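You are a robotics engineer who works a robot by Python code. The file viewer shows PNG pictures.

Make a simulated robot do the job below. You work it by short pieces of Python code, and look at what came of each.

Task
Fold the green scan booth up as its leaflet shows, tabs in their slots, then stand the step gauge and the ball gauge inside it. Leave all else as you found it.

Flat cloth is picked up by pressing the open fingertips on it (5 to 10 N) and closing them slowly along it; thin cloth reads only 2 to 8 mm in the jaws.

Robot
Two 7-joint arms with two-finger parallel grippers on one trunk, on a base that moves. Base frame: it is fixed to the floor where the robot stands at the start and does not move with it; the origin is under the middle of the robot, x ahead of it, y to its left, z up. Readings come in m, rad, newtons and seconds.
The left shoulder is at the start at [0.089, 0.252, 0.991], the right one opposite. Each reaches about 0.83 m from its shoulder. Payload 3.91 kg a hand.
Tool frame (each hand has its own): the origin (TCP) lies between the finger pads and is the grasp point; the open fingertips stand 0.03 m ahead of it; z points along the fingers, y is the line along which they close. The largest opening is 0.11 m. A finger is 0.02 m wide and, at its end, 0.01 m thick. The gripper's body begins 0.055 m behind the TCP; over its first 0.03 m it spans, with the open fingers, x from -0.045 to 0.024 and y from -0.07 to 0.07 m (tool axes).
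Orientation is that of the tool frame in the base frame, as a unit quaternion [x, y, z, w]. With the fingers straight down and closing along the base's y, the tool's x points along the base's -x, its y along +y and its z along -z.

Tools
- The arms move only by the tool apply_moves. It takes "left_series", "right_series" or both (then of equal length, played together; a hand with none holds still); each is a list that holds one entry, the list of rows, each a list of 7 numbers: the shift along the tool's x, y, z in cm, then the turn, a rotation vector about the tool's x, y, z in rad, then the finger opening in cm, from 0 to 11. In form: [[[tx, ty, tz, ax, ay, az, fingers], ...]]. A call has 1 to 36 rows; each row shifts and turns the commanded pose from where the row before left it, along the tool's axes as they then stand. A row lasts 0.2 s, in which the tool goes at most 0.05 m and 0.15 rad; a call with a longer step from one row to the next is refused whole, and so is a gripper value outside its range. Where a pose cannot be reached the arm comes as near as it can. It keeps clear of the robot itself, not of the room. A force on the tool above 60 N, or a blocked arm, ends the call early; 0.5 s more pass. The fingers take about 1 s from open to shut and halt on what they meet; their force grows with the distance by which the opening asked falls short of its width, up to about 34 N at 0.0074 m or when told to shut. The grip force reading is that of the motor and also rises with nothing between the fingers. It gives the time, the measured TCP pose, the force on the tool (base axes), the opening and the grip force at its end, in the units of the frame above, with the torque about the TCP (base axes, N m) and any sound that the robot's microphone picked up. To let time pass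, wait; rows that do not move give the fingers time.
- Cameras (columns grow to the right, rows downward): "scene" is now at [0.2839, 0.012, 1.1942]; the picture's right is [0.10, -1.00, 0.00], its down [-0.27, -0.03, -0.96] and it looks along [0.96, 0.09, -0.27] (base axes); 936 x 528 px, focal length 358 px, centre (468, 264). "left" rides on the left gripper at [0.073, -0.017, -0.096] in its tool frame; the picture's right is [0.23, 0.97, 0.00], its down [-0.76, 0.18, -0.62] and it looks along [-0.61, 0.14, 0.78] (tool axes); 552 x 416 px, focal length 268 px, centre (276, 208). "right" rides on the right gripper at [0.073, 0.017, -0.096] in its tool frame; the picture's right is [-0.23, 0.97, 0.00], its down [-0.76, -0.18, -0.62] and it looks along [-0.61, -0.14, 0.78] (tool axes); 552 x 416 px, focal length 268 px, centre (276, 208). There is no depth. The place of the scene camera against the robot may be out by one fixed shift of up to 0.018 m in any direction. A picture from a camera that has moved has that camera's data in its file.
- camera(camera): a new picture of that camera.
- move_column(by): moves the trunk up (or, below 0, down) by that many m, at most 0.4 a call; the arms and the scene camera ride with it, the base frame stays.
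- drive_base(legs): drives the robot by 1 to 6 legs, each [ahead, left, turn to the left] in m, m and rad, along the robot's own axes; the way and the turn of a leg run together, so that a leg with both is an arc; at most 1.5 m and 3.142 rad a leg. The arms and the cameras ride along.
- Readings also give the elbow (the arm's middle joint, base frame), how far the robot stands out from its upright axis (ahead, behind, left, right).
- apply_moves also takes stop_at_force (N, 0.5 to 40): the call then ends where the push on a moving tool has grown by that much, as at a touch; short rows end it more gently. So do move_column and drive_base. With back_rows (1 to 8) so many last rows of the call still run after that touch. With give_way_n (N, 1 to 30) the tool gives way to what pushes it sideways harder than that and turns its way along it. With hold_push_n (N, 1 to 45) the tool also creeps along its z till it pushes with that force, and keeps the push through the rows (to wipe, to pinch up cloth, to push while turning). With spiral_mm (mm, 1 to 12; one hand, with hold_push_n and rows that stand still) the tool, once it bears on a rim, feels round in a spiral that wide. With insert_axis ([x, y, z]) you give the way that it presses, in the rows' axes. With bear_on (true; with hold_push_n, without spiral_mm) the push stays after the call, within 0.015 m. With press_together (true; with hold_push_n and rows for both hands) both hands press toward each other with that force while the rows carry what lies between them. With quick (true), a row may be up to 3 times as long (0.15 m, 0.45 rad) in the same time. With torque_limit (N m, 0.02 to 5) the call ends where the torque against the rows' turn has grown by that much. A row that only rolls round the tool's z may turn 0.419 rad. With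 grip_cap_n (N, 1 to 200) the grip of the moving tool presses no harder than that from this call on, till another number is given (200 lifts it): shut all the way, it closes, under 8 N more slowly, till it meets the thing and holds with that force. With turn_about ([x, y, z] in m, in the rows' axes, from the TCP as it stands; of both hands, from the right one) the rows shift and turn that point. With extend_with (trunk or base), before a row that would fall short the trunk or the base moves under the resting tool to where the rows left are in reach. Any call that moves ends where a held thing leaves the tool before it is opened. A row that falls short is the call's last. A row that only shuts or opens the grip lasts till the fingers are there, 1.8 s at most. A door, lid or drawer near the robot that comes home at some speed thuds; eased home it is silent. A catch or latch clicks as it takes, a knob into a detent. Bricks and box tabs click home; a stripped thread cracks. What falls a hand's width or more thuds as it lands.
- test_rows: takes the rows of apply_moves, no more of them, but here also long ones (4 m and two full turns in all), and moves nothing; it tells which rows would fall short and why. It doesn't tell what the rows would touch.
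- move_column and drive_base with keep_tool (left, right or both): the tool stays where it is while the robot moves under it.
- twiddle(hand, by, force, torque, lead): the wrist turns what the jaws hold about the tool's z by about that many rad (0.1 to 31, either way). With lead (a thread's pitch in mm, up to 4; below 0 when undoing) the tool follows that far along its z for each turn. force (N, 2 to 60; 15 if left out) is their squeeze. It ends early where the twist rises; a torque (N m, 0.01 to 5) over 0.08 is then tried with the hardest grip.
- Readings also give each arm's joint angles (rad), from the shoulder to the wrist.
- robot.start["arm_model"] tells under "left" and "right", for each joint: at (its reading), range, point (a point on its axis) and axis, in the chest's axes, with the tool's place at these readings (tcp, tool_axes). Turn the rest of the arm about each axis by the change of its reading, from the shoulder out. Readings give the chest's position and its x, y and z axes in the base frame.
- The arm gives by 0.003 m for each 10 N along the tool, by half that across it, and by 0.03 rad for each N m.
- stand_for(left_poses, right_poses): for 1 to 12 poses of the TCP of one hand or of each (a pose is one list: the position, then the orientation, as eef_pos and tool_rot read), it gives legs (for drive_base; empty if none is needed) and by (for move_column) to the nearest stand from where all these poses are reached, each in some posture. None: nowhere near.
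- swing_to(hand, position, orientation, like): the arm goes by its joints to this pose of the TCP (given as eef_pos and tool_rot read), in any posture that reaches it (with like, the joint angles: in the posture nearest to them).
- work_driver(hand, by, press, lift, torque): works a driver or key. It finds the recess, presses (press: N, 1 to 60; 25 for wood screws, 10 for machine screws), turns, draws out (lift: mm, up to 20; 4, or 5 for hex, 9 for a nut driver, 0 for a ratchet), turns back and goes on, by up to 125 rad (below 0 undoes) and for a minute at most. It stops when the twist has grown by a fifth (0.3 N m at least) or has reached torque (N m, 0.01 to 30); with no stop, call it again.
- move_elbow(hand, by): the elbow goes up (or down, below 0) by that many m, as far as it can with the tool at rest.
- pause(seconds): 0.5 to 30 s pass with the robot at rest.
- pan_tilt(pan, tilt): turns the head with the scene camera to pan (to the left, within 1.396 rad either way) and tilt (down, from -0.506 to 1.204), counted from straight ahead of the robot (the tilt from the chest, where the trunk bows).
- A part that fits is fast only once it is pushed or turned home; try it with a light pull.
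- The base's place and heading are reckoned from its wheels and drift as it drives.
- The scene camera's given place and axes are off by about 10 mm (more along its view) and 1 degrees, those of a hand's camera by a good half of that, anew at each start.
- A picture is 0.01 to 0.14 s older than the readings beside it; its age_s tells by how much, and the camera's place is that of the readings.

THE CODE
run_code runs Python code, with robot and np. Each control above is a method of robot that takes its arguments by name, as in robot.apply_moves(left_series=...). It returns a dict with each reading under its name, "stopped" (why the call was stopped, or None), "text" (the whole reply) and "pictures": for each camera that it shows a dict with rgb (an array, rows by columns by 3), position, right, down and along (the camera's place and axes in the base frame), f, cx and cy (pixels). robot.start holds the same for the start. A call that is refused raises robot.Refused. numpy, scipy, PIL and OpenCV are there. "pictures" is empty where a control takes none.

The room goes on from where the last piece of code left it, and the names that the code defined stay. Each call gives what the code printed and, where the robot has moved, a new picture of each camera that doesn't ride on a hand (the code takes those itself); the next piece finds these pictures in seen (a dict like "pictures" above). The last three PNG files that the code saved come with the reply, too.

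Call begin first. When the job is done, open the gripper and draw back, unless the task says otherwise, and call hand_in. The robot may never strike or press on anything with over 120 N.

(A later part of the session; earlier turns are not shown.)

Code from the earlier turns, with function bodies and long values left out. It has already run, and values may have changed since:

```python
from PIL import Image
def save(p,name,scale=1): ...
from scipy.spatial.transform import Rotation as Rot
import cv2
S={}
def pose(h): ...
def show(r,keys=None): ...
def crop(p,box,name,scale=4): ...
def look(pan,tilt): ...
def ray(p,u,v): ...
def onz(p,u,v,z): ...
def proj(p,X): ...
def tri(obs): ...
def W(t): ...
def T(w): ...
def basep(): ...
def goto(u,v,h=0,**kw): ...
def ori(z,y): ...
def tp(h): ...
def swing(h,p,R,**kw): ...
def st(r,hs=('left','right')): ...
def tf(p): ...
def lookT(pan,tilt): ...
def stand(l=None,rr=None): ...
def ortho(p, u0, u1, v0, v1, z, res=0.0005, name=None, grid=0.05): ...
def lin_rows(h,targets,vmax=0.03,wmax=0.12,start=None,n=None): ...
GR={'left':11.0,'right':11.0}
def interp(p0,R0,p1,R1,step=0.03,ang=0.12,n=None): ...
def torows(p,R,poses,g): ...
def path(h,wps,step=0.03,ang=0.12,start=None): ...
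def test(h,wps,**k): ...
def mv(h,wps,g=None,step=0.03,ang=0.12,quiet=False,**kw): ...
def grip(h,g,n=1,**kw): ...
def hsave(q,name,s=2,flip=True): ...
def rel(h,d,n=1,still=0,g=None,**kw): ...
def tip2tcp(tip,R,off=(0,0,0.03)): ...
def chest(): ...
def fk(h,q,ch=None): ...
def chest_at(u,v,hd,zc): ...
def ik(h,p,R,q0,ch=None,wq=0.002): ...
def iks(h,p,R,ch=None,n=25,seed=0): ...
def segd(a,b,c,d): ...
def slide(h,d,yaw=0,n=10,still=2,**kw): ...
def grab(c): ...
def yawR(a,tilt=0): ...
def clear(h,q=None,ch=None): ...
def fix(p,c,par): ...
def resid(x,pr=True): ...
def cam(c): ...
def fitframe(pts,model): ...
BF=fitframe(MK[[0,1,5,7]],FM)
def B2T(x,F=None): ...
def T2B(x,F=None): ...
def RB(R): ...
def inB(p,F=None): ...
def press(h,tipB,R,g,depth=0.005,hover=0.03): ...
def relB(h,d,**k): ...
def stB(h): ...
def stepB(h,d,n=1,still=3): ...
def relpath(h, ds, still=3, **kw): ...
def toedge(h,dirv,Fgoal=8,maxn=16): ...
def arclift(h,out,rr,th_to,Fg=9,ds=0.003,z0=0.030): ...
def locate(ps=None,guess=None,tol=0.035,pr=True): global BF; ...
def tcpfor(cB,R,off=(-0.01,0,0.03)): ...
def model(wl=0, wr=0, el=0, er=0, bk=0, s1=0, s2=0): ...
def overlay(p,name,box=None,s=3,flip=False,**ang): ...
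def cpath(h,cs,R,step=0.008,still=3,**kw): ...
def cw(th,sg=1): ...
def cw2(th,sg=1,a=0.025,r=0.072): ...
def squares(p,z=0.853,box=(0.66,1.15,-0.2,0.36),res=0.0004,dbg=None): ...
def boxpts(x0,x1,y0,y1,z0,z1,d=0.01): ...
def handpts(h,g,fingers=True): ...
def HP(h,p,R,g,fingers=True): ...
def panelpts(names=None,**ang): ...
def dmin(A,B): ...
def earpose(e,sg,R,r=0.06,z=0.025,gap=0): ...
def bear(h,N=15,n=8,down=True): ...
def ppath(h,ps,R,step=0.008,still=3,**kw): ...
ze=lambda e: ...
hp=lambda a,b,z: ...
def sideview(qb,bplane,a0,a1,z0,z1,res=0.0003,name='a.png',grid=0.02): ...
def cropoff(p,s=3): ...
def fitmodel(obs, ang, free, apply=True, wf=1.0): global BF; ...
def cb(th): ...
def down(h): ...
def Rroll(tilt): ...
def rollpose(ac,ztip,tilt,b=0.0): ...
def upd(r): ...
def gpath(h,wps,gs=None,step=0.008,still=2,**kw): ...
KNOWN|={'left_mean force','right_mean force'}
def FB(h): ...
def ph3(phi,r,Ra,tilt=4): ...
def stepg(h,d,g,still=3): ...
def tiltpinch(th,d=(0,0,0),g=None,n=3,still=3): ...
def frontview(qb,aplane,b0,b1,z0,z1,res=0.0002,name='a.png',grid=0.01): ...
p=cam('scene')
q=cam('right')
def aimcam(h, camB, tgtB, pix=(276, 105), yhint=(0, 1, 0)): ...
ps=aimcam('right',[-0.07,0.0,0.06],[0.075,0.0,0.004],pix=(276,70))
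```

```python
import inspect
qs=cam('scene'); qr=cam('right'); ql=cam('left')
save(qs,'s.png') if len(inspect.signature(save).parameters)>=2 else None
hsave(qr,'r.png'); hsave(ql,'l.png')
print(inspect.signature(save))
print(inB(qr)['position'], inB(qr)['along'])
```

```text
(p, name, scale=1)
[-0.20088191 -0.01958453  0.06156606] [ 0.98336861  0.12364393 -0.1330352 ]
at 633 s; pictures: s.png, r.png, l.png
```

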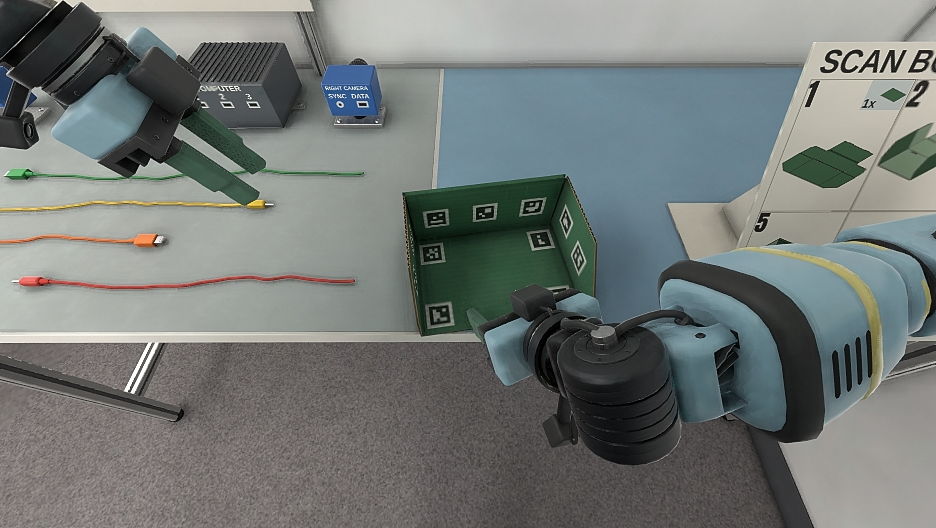

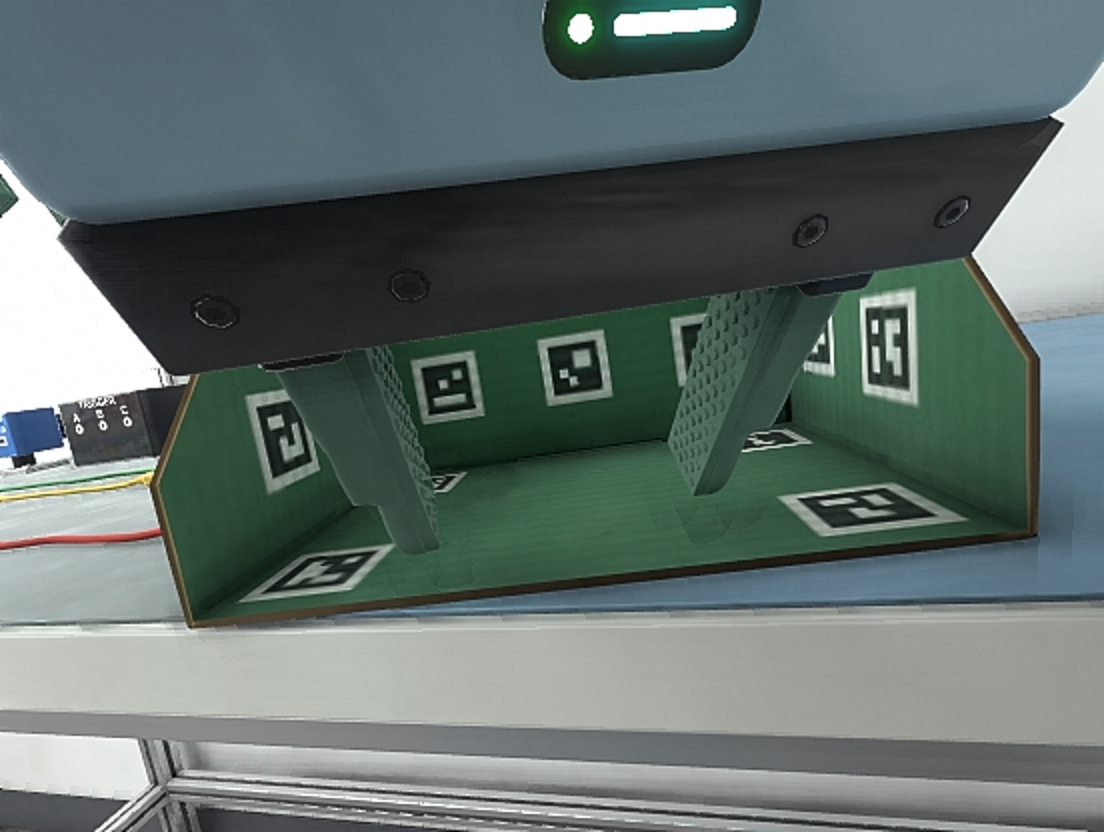

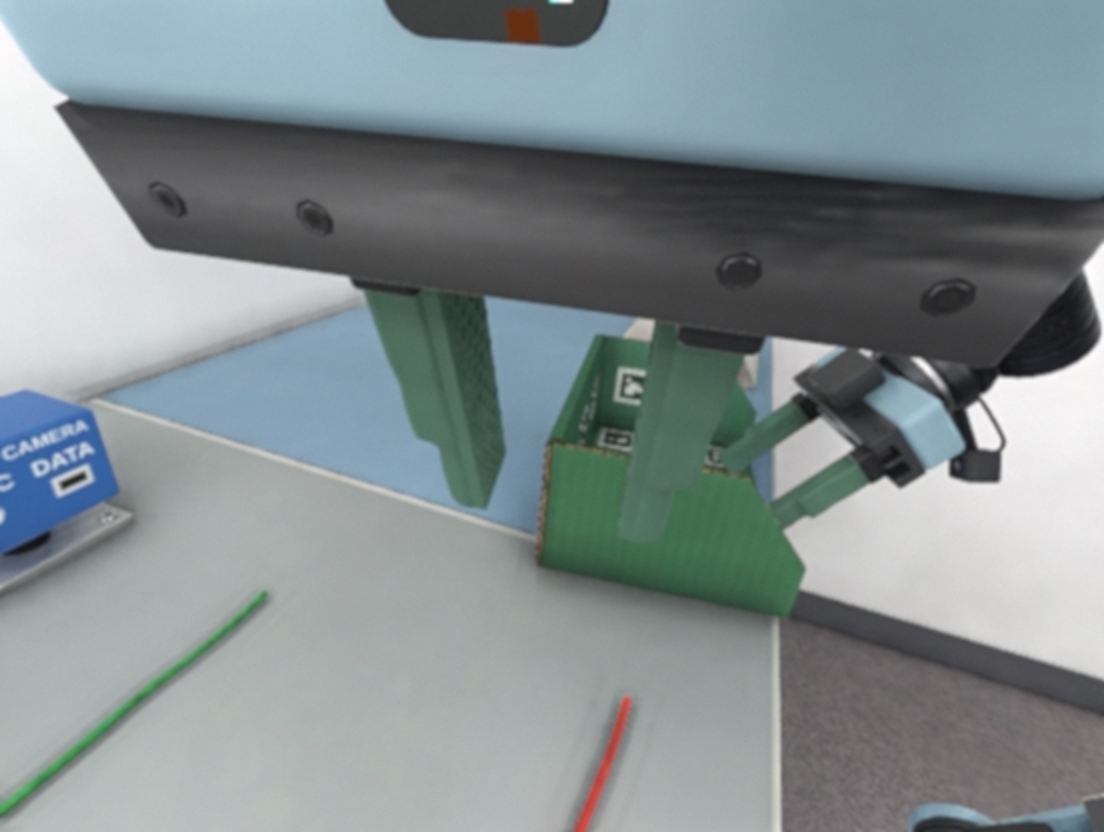

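```python
r=robot.pause(seconds=0.5); print(r['text']); print(r.keys()); upd(r)
import os; print(sorted(os.listdir('.')))
```

```text
clock: 633.6
left_eef_pos: [0.4495, 0.7459, 1.0402]
left_tool_rot: [0.404, 0.889, -0.088, 0.197]
left_force: [-0.3, 0.5, 0.4]
left_mean force: [-0.24, 0.16, -0.02]
left_wrist_torque: [0.02, 0.01, 0.0]
left_grip_width: 0.0346
left_grasp_force: 0.2
left_joint angles: [2.211, 1.051, -1.623, 1.943, 1.923, -1.267, -0.55]
left_elbow: [0.1005, 0.8757, 1.1847]
right_eef_pos: [0.5301, 0.4599, 0.8918]
right_tool_rot: [-0.436, 0.816, 0.182, 0.334]
right_force: [-0.4, 0.1, 0.2]
right_mean force: [0.1, -0.06, -0.26]
right_wrist_torque: [0.0, -0.01, 0.01]
right_grip_width: 0.0697
right_grasp_force: 0.1
right_joint angles: [1.792, 0.567, -1.869, 2.433, 0.34, -1.438, 1.611]
right_elbow: [0.6781, 0.1402, 1.0737]
trunk travel left (down, up): [-0.412, 0.103]
robot x, y, heading: [0.1693, 0.3005, 0.565]
stands out: [0.531, 0.286, 0.594, 0.476]
chest position: [0.2057, 0.3222, 1.1587]
chest axes: [[0.7618, 0.4836, -0.4311], [-0.5359, 0.8443, 0.0], [0.3639, 0.231, 0.9023]]
head pan, tilt: [0.0, 1.0]
dict_keys(['stopped', 'text', 'clock', 'left_eef_pos', 'left_tool_rot', 'left_force', 'left_mean force', 'left_wrist_torque', 'left_grip_width', 'left_grasp_force', 'left_joint angles', 'left_elbow', 'right_eef_pos', 'right_tool_rot', 'right_force', 'right_mean force', 'right_wrist_torque', 'right_grip_width', 'right_grasp_force', 'right_joint angles', 'right_elbow', 'trunk travel left (down, up)', 'robot x, y, heading', 'stands out', 'chest position', 'chest axes', 'head pan, tilt', 'pictures'])
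['.link', '.mark', '.new', '.shown', 'a.png', 'b.png', 'c.png', 'l.png', 'left.png', 'now.json', 'pics', 'printed.txt', 'r.png', 'right.png', 's.png']
at 634 s; pictures: scene
```

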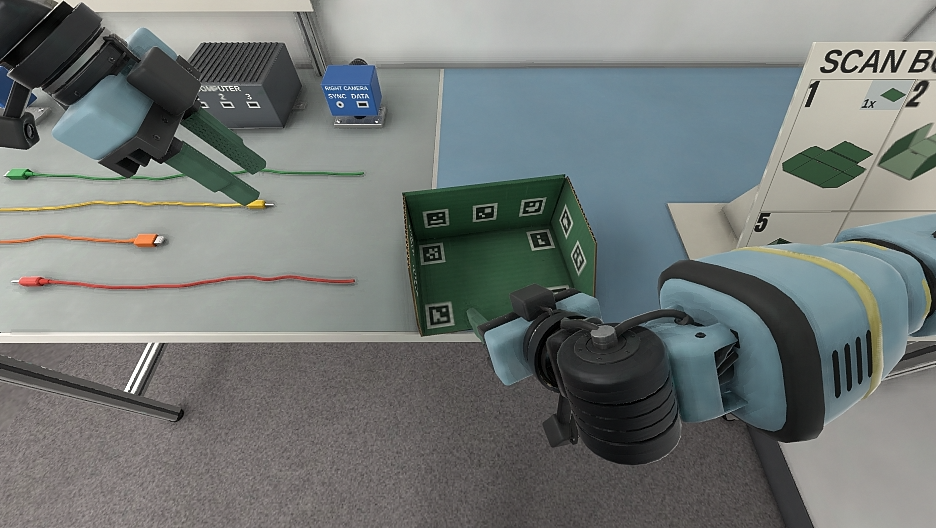

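```python
print(KNOWN)
ANG=dict(wl=90,wr=90,el=90,er=90,bk=90,s1=90,s2=90)
PP=panelpts(names=['wallL','wallR','back','strip','flap'],**ANG)
def tipPose(tipB,R): return (B2T(tipB)-R.apply([0,0,0.03]),R)
for tilt in (0.6,0.7,0.8):
    R=RB(ori([np.sin(tilt),0,-np.cos(tilt)],[0,1,0]))
    print('x axis',np.round(R.as_matrix()[:,0],2))
    p,R=tipPose([0.06,0,0.018],R)
    H=HP('right',p,R,0.5)
    print(tilt,dmin(PP,H),T2B(H)[:,2].min(), T2B(p+R.apply([0.073,0.017,-0.096])))
    test('right',[(p,R)])
print(tp('right')[1].as_matrix())
```

```text
{'left_force', 'right_joint angles', 'right_tool_rot', 'left_grip_width', 'left_still pressing with', "right joints allow a turn about the tool's z of", 'chest axes', "left joints allow a turn about the tool's z of", 'right_eef_pos', 'right_mean force', 'right_grip_width', 'chest position', 'right_force', 'right_wrist_torque', 'left_wrist_torque', 'right_still pressing with', 'head pan, tilt', 'right_elbow', 'left_grasp_force', 'clock', 'left_mean force', 'left_elbow', 'arm_model', 'left_joint angles', 'stopped', 'text', 'robot x, y, heading', 'pictures', 'right_grasp_force', 'stands out', 'left_tool_rot', 'left_eef_pos', 'trunk travel left (down, up)'}
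x axis [-0.82 -0.13 -0.56]
0.6 0.0089 0.012353575266049747 [-0.07139445  0.017       0.08077339]
every row is in reach
x axis [-0.76 -0.12 -0.64]
0.7 0.0096 0.011557823127623103 [-0.07700491  0.017       0.06734222]
every row is in reach
x axis [-0.69 -0.11 -0.72]
0.8 0.0103 0.010826439091004782 [-0.08124646  0.017       0.05341805]
every row is in reach
[[-0.64961473 -0.41123292  0.63944366]
 [-0.28862262  0.91151202  0.29298944]
 [-0.70334748  0.00577235 -0.71082276]]
at 634 s; pictures: scene
```

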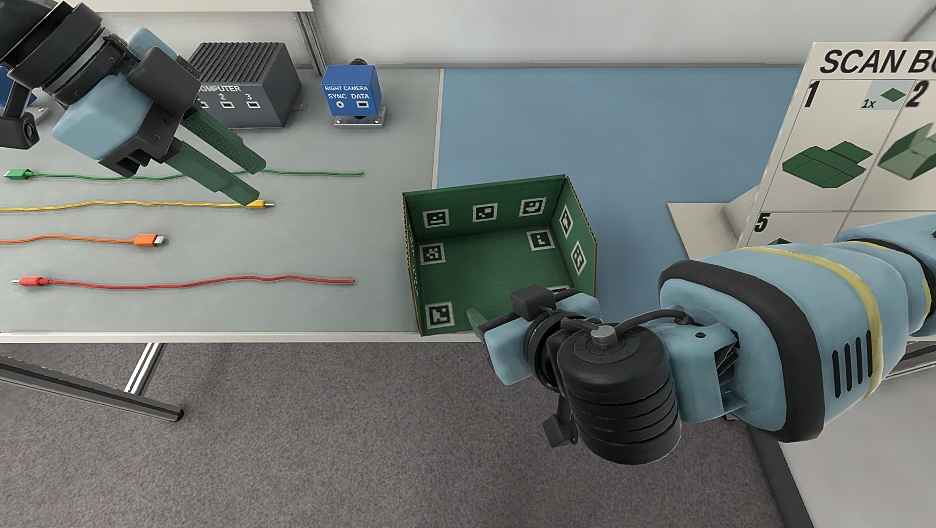

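```python
tilt=0.8
R=RB(ori([np.sin(tilt),0,-np.cos(tilt)],[0,1,0]))
mv('right',[tipPose([-0.03,0,0.025],R)],g=0.5,quiet=True)
mv('right',[tipPose([0.06,0,0.018],R)],step=0.015)
q1=cam('right'); hsave(q1,'r.png')
frontview(inB(q1),0.076,-0.11,0.11,-0.012,0.04,res=0.00015,name='a.png')
```

```text
right p [0.8033 0.1286 0.8894] z [ 0.71  0.11 -0.7 ] y [-0.15  0.99  0.01] F [-0.7  0.3 -0.8] w 0.0055 0.1 el [ 0.67 -0.2   1.08]
at 636 s; pictures: scene, r.png, a.png
```

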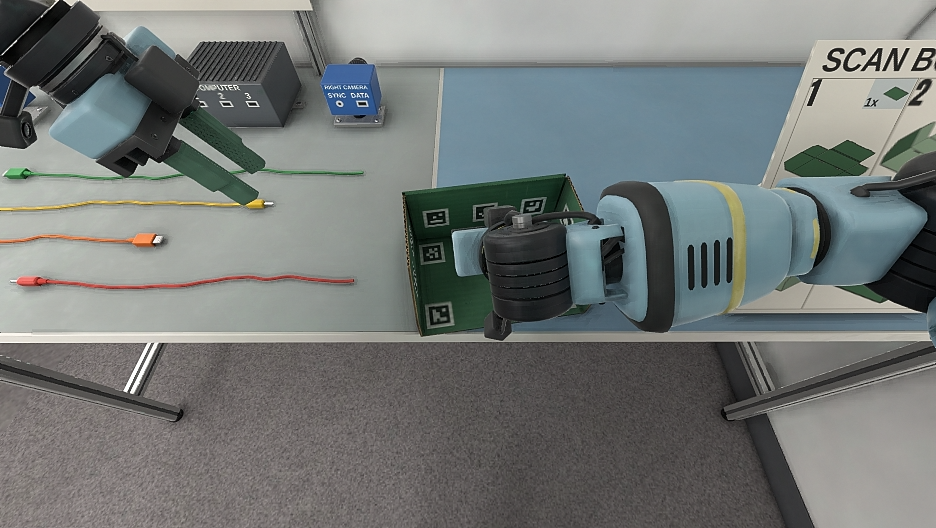

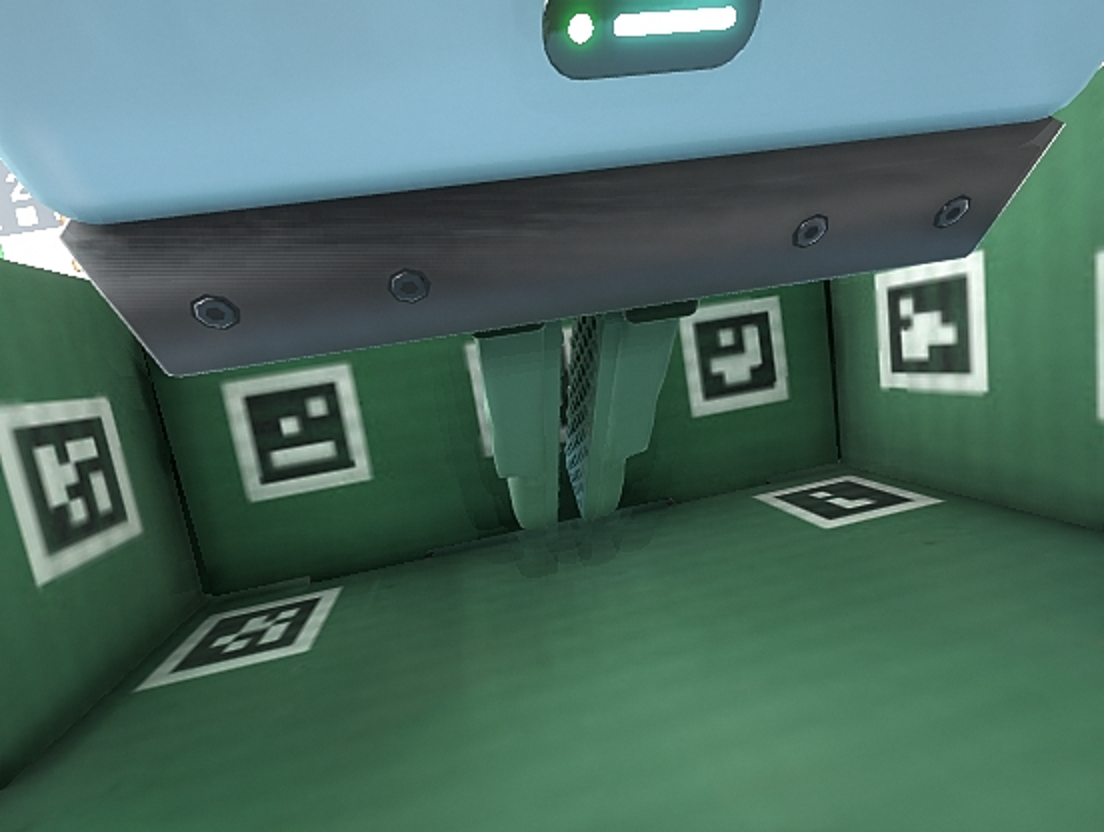

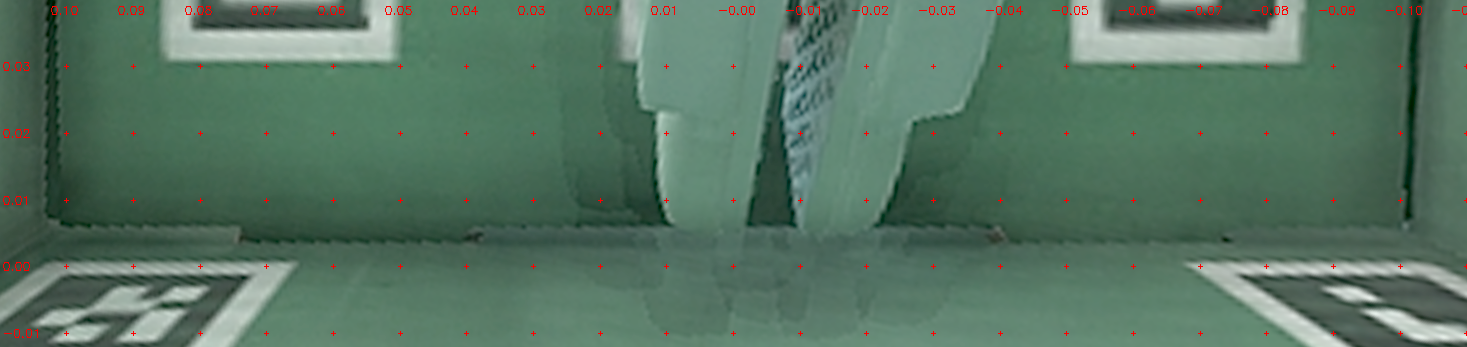

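```python
print(set(S)-KNOWN)
def zoom(q,XB,w=60,hh=30,s=10,gamma=0.55,flip=True):
    c=proj(q,B2T(XB)); x0=int(c[0]-w); y0=int(c[1]-hh)
    a=np.asarray(q['rgb']).astype(np.uint8)[max(0,y0):y0+2*hh,max(0,x0):x0+2*w]
    a=(255*(a/255.)**gamma).astype(np.uint8)
    if flip: a=a[::-1,::-1]
    return cv2.resize(np.ascontiguousarray(a),None,fx=s,fy=s,interpolation=cv2.INTER_CUBIC)
Image.fromarray(np.vstack([zoom(q1,[0.076,0.058,0.004],55,22,12),zoom(q1,[0.076,-0.058,0.004],55,22,12)])).save('a.png')
print(len(os.listdir('pics')), sorted(os.listdir('pics'))[:10])
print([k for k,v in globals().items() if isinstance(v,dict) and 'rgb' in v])
```

```text
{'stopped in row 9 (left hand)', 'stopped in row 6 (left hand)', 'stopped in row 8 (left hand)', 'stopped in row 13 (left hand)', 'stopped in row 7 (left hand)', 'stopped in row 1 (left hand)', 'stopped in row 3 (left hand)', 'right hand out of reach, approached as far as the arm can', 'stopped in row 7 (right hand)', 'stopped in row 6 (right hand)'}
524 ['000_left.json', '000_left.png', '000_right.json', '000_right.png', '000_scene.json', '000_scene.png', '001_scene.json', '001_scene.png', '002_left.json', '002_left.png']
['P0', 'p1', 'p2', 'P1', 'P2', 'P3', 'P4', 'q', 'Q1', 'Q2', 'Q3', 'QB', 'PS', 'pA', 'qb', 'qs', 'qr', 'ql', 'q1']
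at 636 s; pictures: a.png
```

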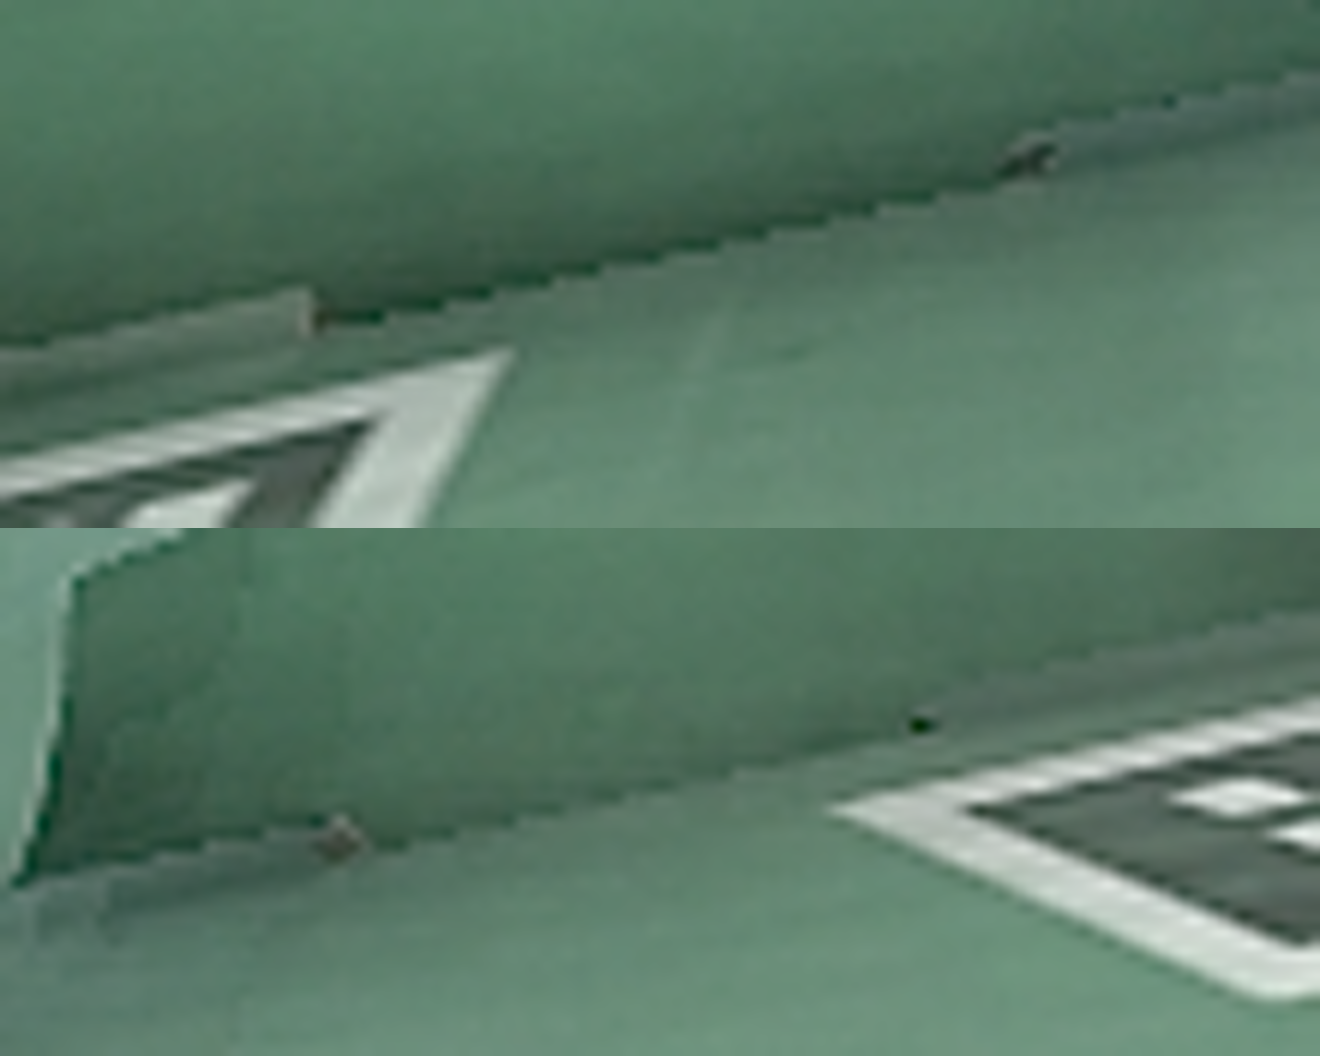

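```python
def camPose(h,camB,R):
    s=1 if h=='right' else -1
    return (B2T(camB)-R.apply([0.073,s*0.017,-0.096]),R)
for tilt,camB in ((0.45,[0.012,0.0,0.128]),(0.55,[0.008,0.0,0.122]),(0.65,[0.0,0.0,0.115])):
    R=RB(ori([np.sin(tilt),0,-np.cos(tilt)],[0,1,0]))
    p,R=camPose('right',camB,R)
    H=HP('right',p,R,9)
    # predicted pixel of the slots
    p0,R0=tp('right'); qq=dict(q1)
    qq['position']=p+R.apply(R0.inv().apply(q1['position']-p0))
    for k in('right','down','along'): qq[k]=R.apply(R0.inv().apply(q1[k]))
    print(tilt,dmin(PP,H),np.round(T2B(p),3),np.round(proj(qq,B2T(np.array([[0.076,0.076,0.003],[0.076,0.039,0.003],[0.076,-0.039,0.003],[0.076,-0.076,0.003]])))).tolist())
    test('right',[(p,R)])
print(clear('right'))
```

```text
0.45 0.0103 [ 0.119 -0.017  0.073] [[456.0, -43.0], [362.0, -17.0], [191.0, 32.0], [120.0, 53.0]]
every row is in reach
0.55 0.0098 [ 0.12  -0.017  0.078] [[464.0, -71.0], [364.0, -41.0], [182.0, 13.0], [107.0, 36.0]]
every row is in reach
0.65 0.0068 [ 0.116 -0.017  0.083] [[468.0, -84.0], [365.0, -52.0], [177.0, 5.0], [101.0, 28.0]]
every row is in reach
({'up': 0.142, 'fore': 0.138, 'hand': 0.274, 'cam': 0.285}, 'el', [0.67, -0.2, 1.07], 'wr', [0.67, 0.11, 1.02])
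at 636 s; pictures: scene
```

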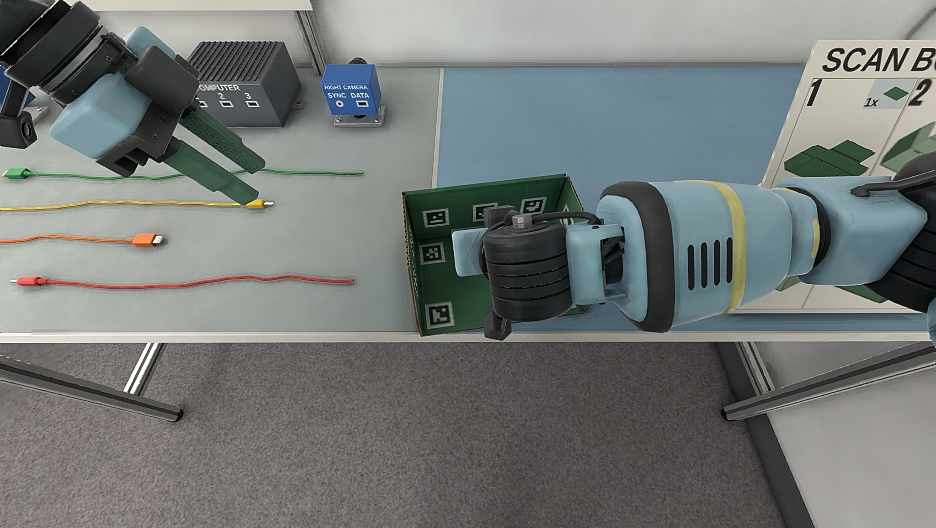

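```python
tilt=0.28
R=RB(ori([np.sin(tilt),0,-np.cos(tilt)],[0,1,0]))
p,R=camPose('right',[0.018,0.0,0.138],R)
print(dmin(PP,HP('right',p,R,9)))
R8=tp('right')[1]
wps=[tipPose([0.02,0,0.03],R8),tipPose([0.03,0,0.13],R),(p+[0,0,0.09],R)]
test('right',wps+[(p,R)])
mv('right',wps,quiet=True)
mv('right',[(p,R)],g=9,step=0.01,stop_at_force=4)
q2=cam('right'); hsave(q2,'r.png')
Image.fromarray(np.vstack([zoom(q2,[0.076,0.058,0.004],60,24,11),zoom(q2,[0.076,-0.058,0.004],60,24,11)])).save('a.png')
```

```text
0.01
every row is in reach
right p [0.8804 0.1272 0.9147] z [ 0.27  0.04 -0.96] y [-0.16  0.99 -0.  ] F [ 0.1 -0.6 -0.3] w 0.0896 0.0 el [ 0.69 -0.15  1.1 ]
at 643 s; pictures: scene, r.png, a.png
```

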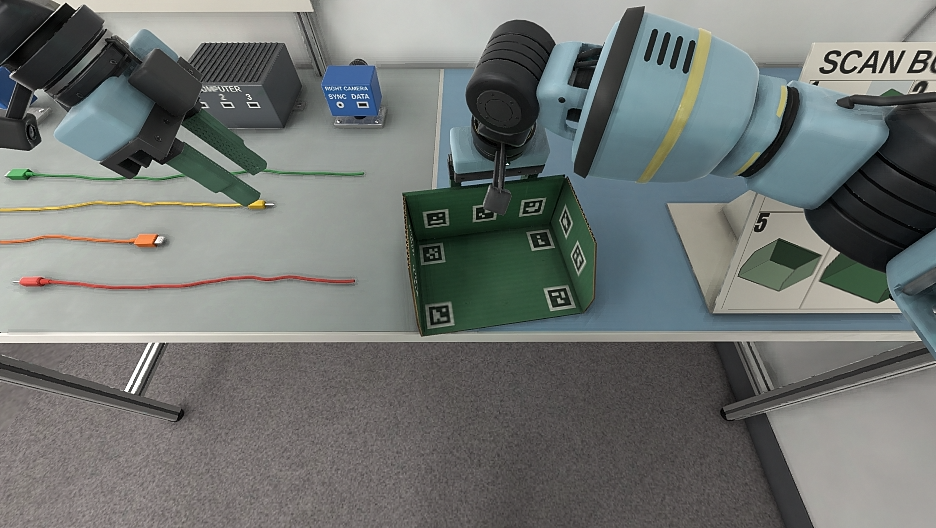

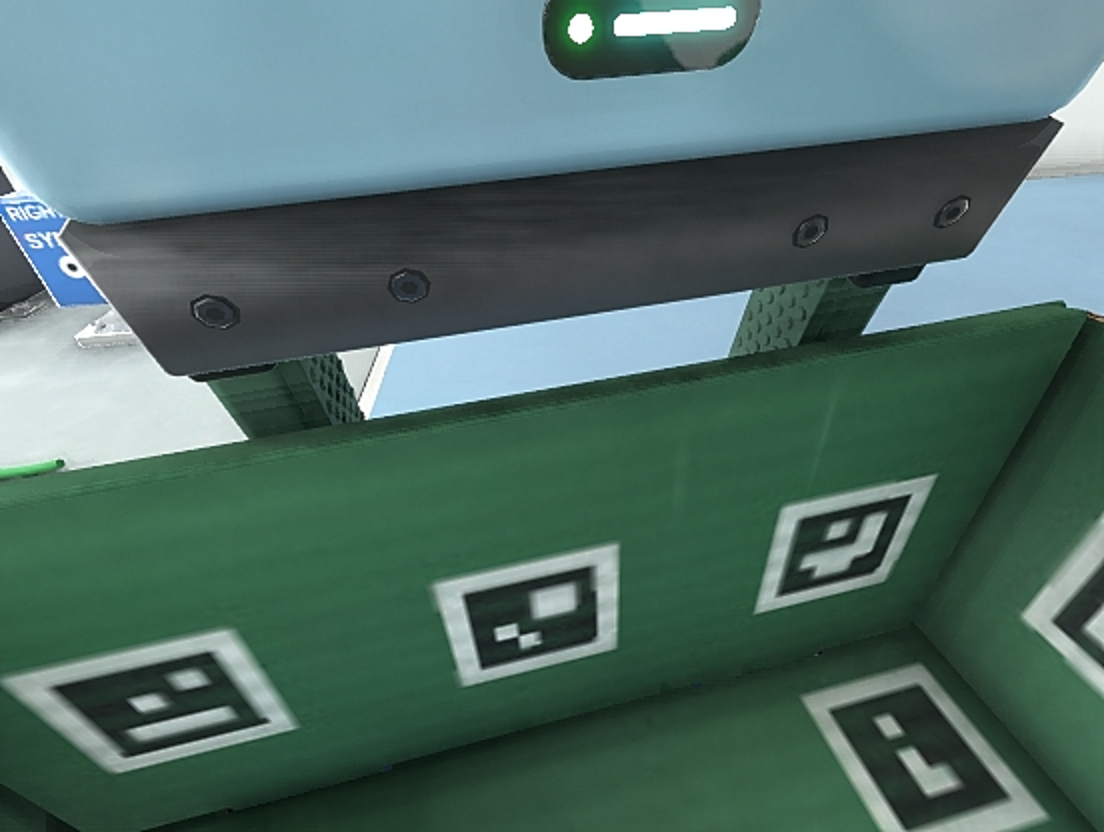

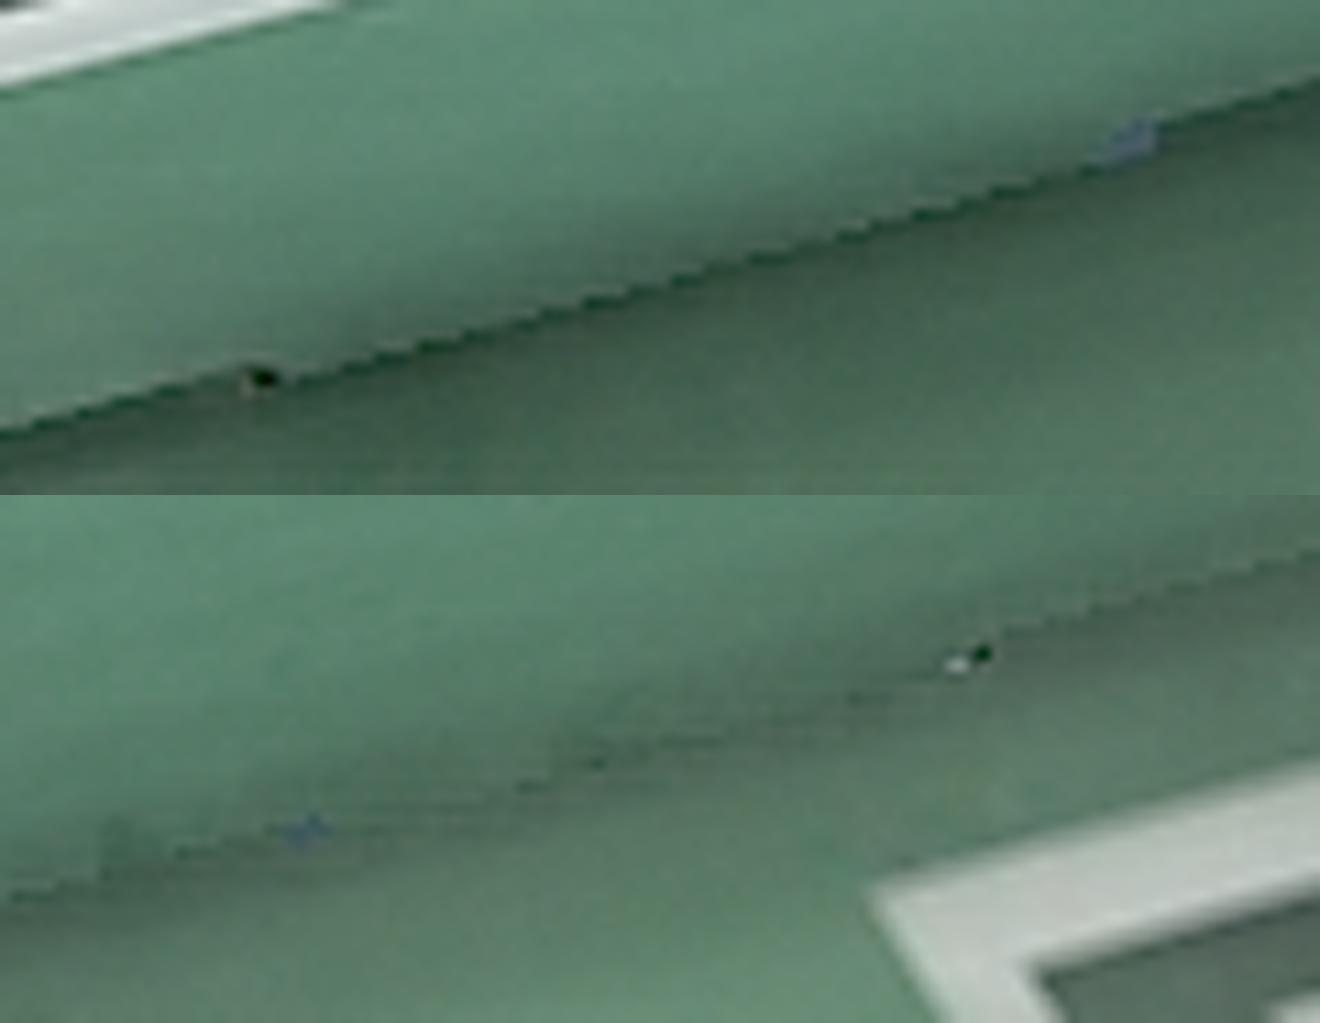

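```python
locate()
Rv=RB(ori([0,0,-1],[0,1,0]))
p,R=tp('right')
mv('right',[(p+[0,0,0.085],R)],quiet=True)
mv('right',[tipPose([0.0705,0,0.125],Rv)],g=10.5,quiet=True)
mv('right',[tipPose([0.0705,0,0.109],Rv)],quiet=True)
r=mv('right',[tipPose([0.0705,0,0.092],Rv)],step=0.001,stop_at_force=3)
def tipB(h): 
    p,R=tp(h); return T2B(p+R.apply([0,0,0.03]))
def rep(h): print(h,'tip',np.round(tipB(h),4),'F',np.round(FB(h),1),'tq',np.round(Rot.from_euler('z',-BF[2]).apply(T(S[h+'_wrist_torque'])),2))
rep('right')
q3=cam('right'); hsave(q3,'r.png')
```

```text
BF [0.7652 0.1244 0.1569] n 4 err 0.0003
STOPPED: stopped in row 15 (right hand): the force on the tool changed by as much as was asked; the commanded pose now lies on the row's line, as far along as the tool got
right p [0.8347 0.1365 0.9775] z [ 0.  0. -1.] y [-0.15  0.99  0.  ] F [0.5 0.6 0.9] w 0.1054 0.0 el [ 0.69 -0.14  1.13]
right tip [0.0706 0.0011 0.0975] F [0.6 0.5 0.9] tq [-0.08 -0.03 -0.01]
at 650 s; pictures: scene, r.png
```

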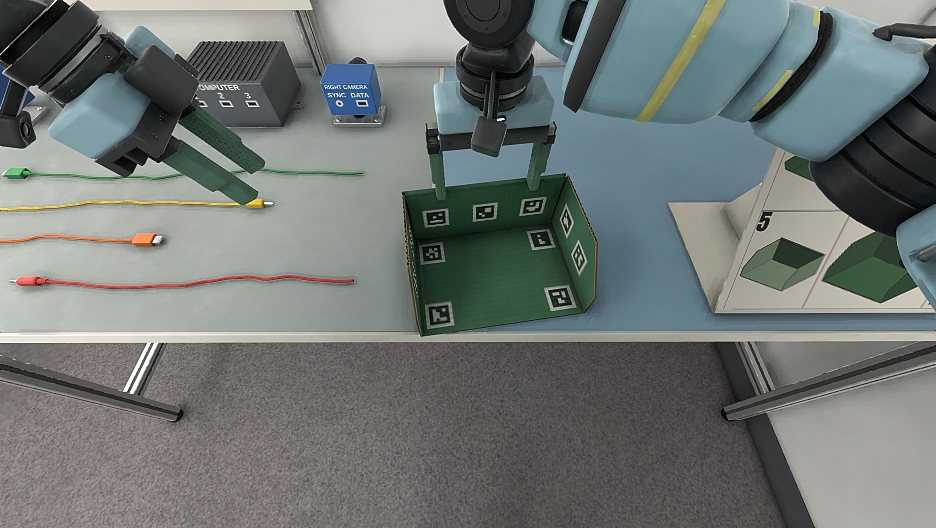

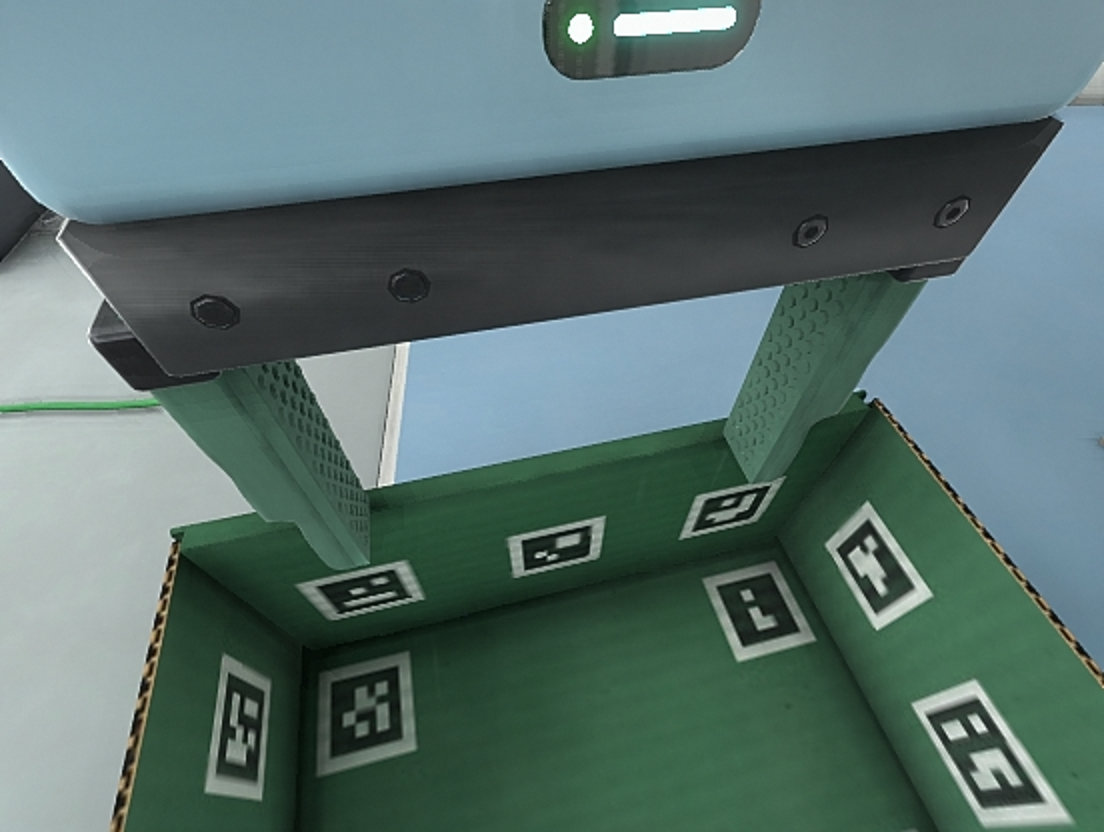

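```python
p0,R0=tp('right')
def goabs(h,p,R,n=1,still=2,**kw):
    pc,Rc=tp(h)
    poses=interp(pc,Rc,p,R,n=n); poses+=[poses[-1]]*still
    r=upd(robot.apply_moves(**{h+'_series':[torows(pc,Rc,poses,GR[h])]},**kw))
    if r['stopped']: print(r['stopped'])
    return r
for i in range(7):
    r=upd(robot.apply_moves(right_series=[[[0,0,0.12,0,0,0,GR['right']],[0,0,0,0,0,0,GR['right']],[0,0,0,0,0,0,GR['right']]]]))
    rep('right')
    if FB('right')[2]>24: break
q4=cam('right'); hsave(q4,'r.png')
```

```text
right tip [0.0707 0.0016 0.0972] F [ 0.4 -0.8  2. ] tq [-0.08 -0.03 -0.03]
right tip [0.0706 0.0016 0.097 ] F [ 0.  -0.4  4.2] tq [-0.08 -0.03 -0.05]
  >> heard: click, click
right tip [0.0702 0.0006 0.0965] F [ 0.6 -1.2  5.9] tq [-0.09 -0.04  0.01]
right tip [0.0702 0.0006 0.0964] F [-0.6 -1.1  9. ] tq [-0.14 -0.09  0.01]
right tip [0.0704 0.0006 0.0963] F [-0.4 -3.4 10.7] tq [-0.12 -0.08  0.01]
right tip [0.0704 0.0006 0.0962] F [-0.2 -1.4 11.8] tq [-0.15 -0.07  0.02]
right tip [0.0705 0.0005 0.0961] F [-0.  -1.7 13. ] tq [-0.19 -0.09  0.01]
at 655 s; pictures: scene, r.png
```

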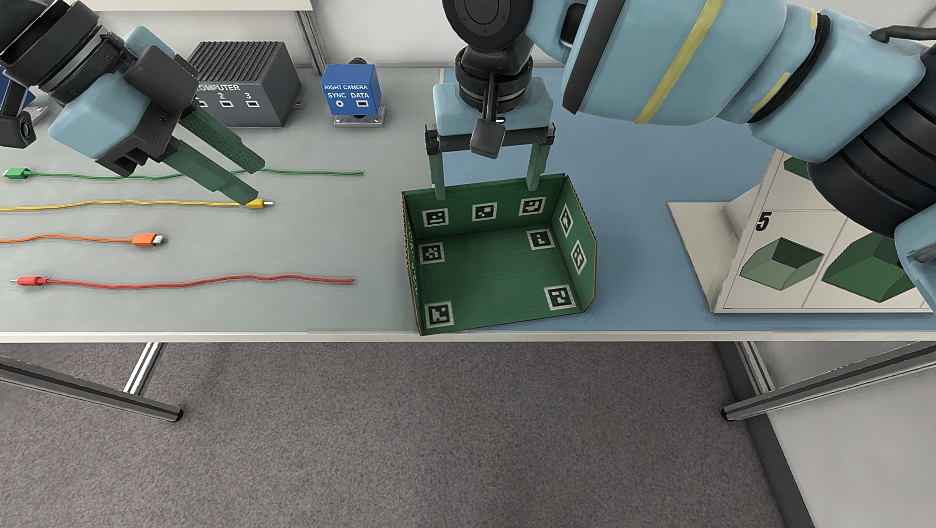

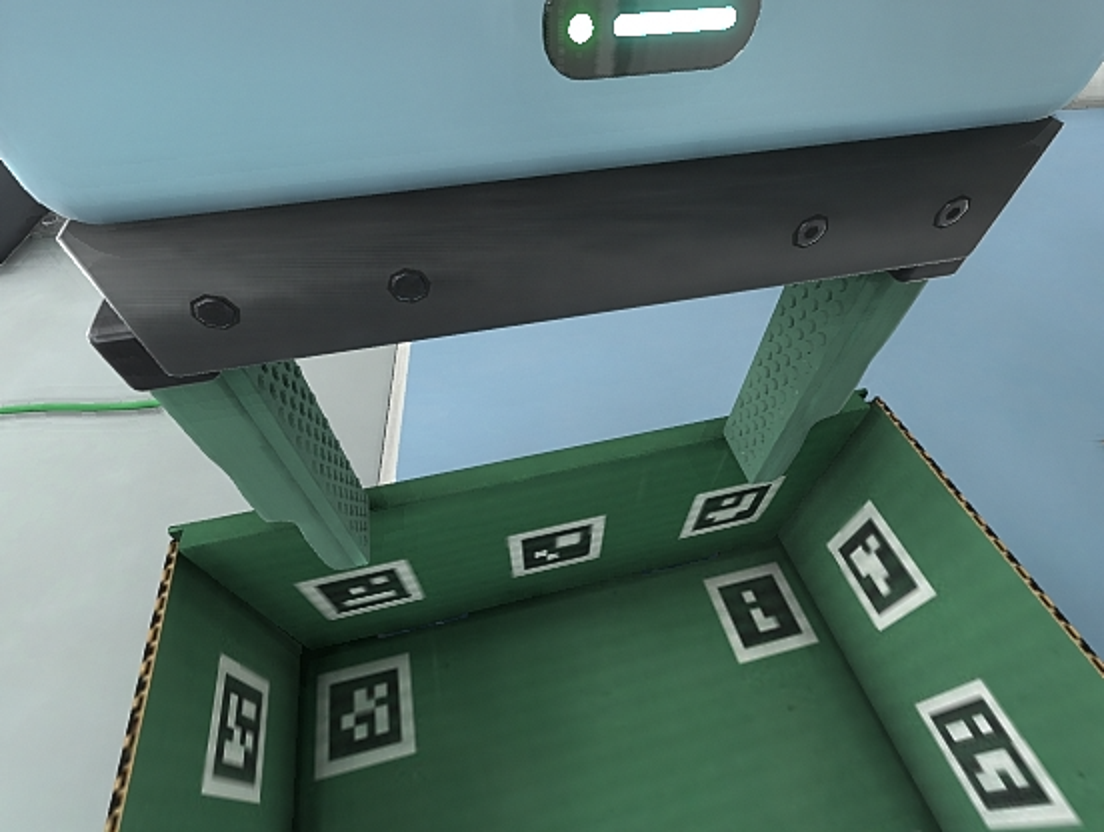

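```python
p,R=tp('right')
rel('right',[0,0,0.012],n=4,still=1)
mv('right',[tipPose([0.0705,0,0.13],Rv)],quiet=True)
tilt=0.28
R=RB(ori([np.sin(tilt),0,-np.cos(tilt)],[0,1,0]))
p,R=camPose('right',[0.018,0.0,0.138],R)
mv('right',[(p+[0,0,0.09],R)],g=9,quiet=True)
mv('right',[(p,R)],step=0.01,stop_at_force=4)
q5=cam('right'); hsave(q5,'r.png')
Image.fromarray(np.vstack([zoom(q5,[0.076,0.058,0.004],60,24,11),zoom(q5,[0.076,-0.058,0.004],60,24,11)])).save('a.png')
```

```text
right p [0.834  0.1361 0.9811] z [ 0.  0. -1.] y [-0.15  0.99  0.  ] F [ 0.7 -0.6  0.1] w 0.1054 0.0 el [ 0.7  -0.14  1.14]
right p [0.8832 0.1254 0.9163] z [ 0.27  0.04 -0.96] y [-0.15  0.99  0.  ] F [ 0.7 -0.3  0.4] w 0.0896 0.1 el [ 0.69 -0.16  1.11]
at 661 s; pictures: scene, r.png, a.png
```

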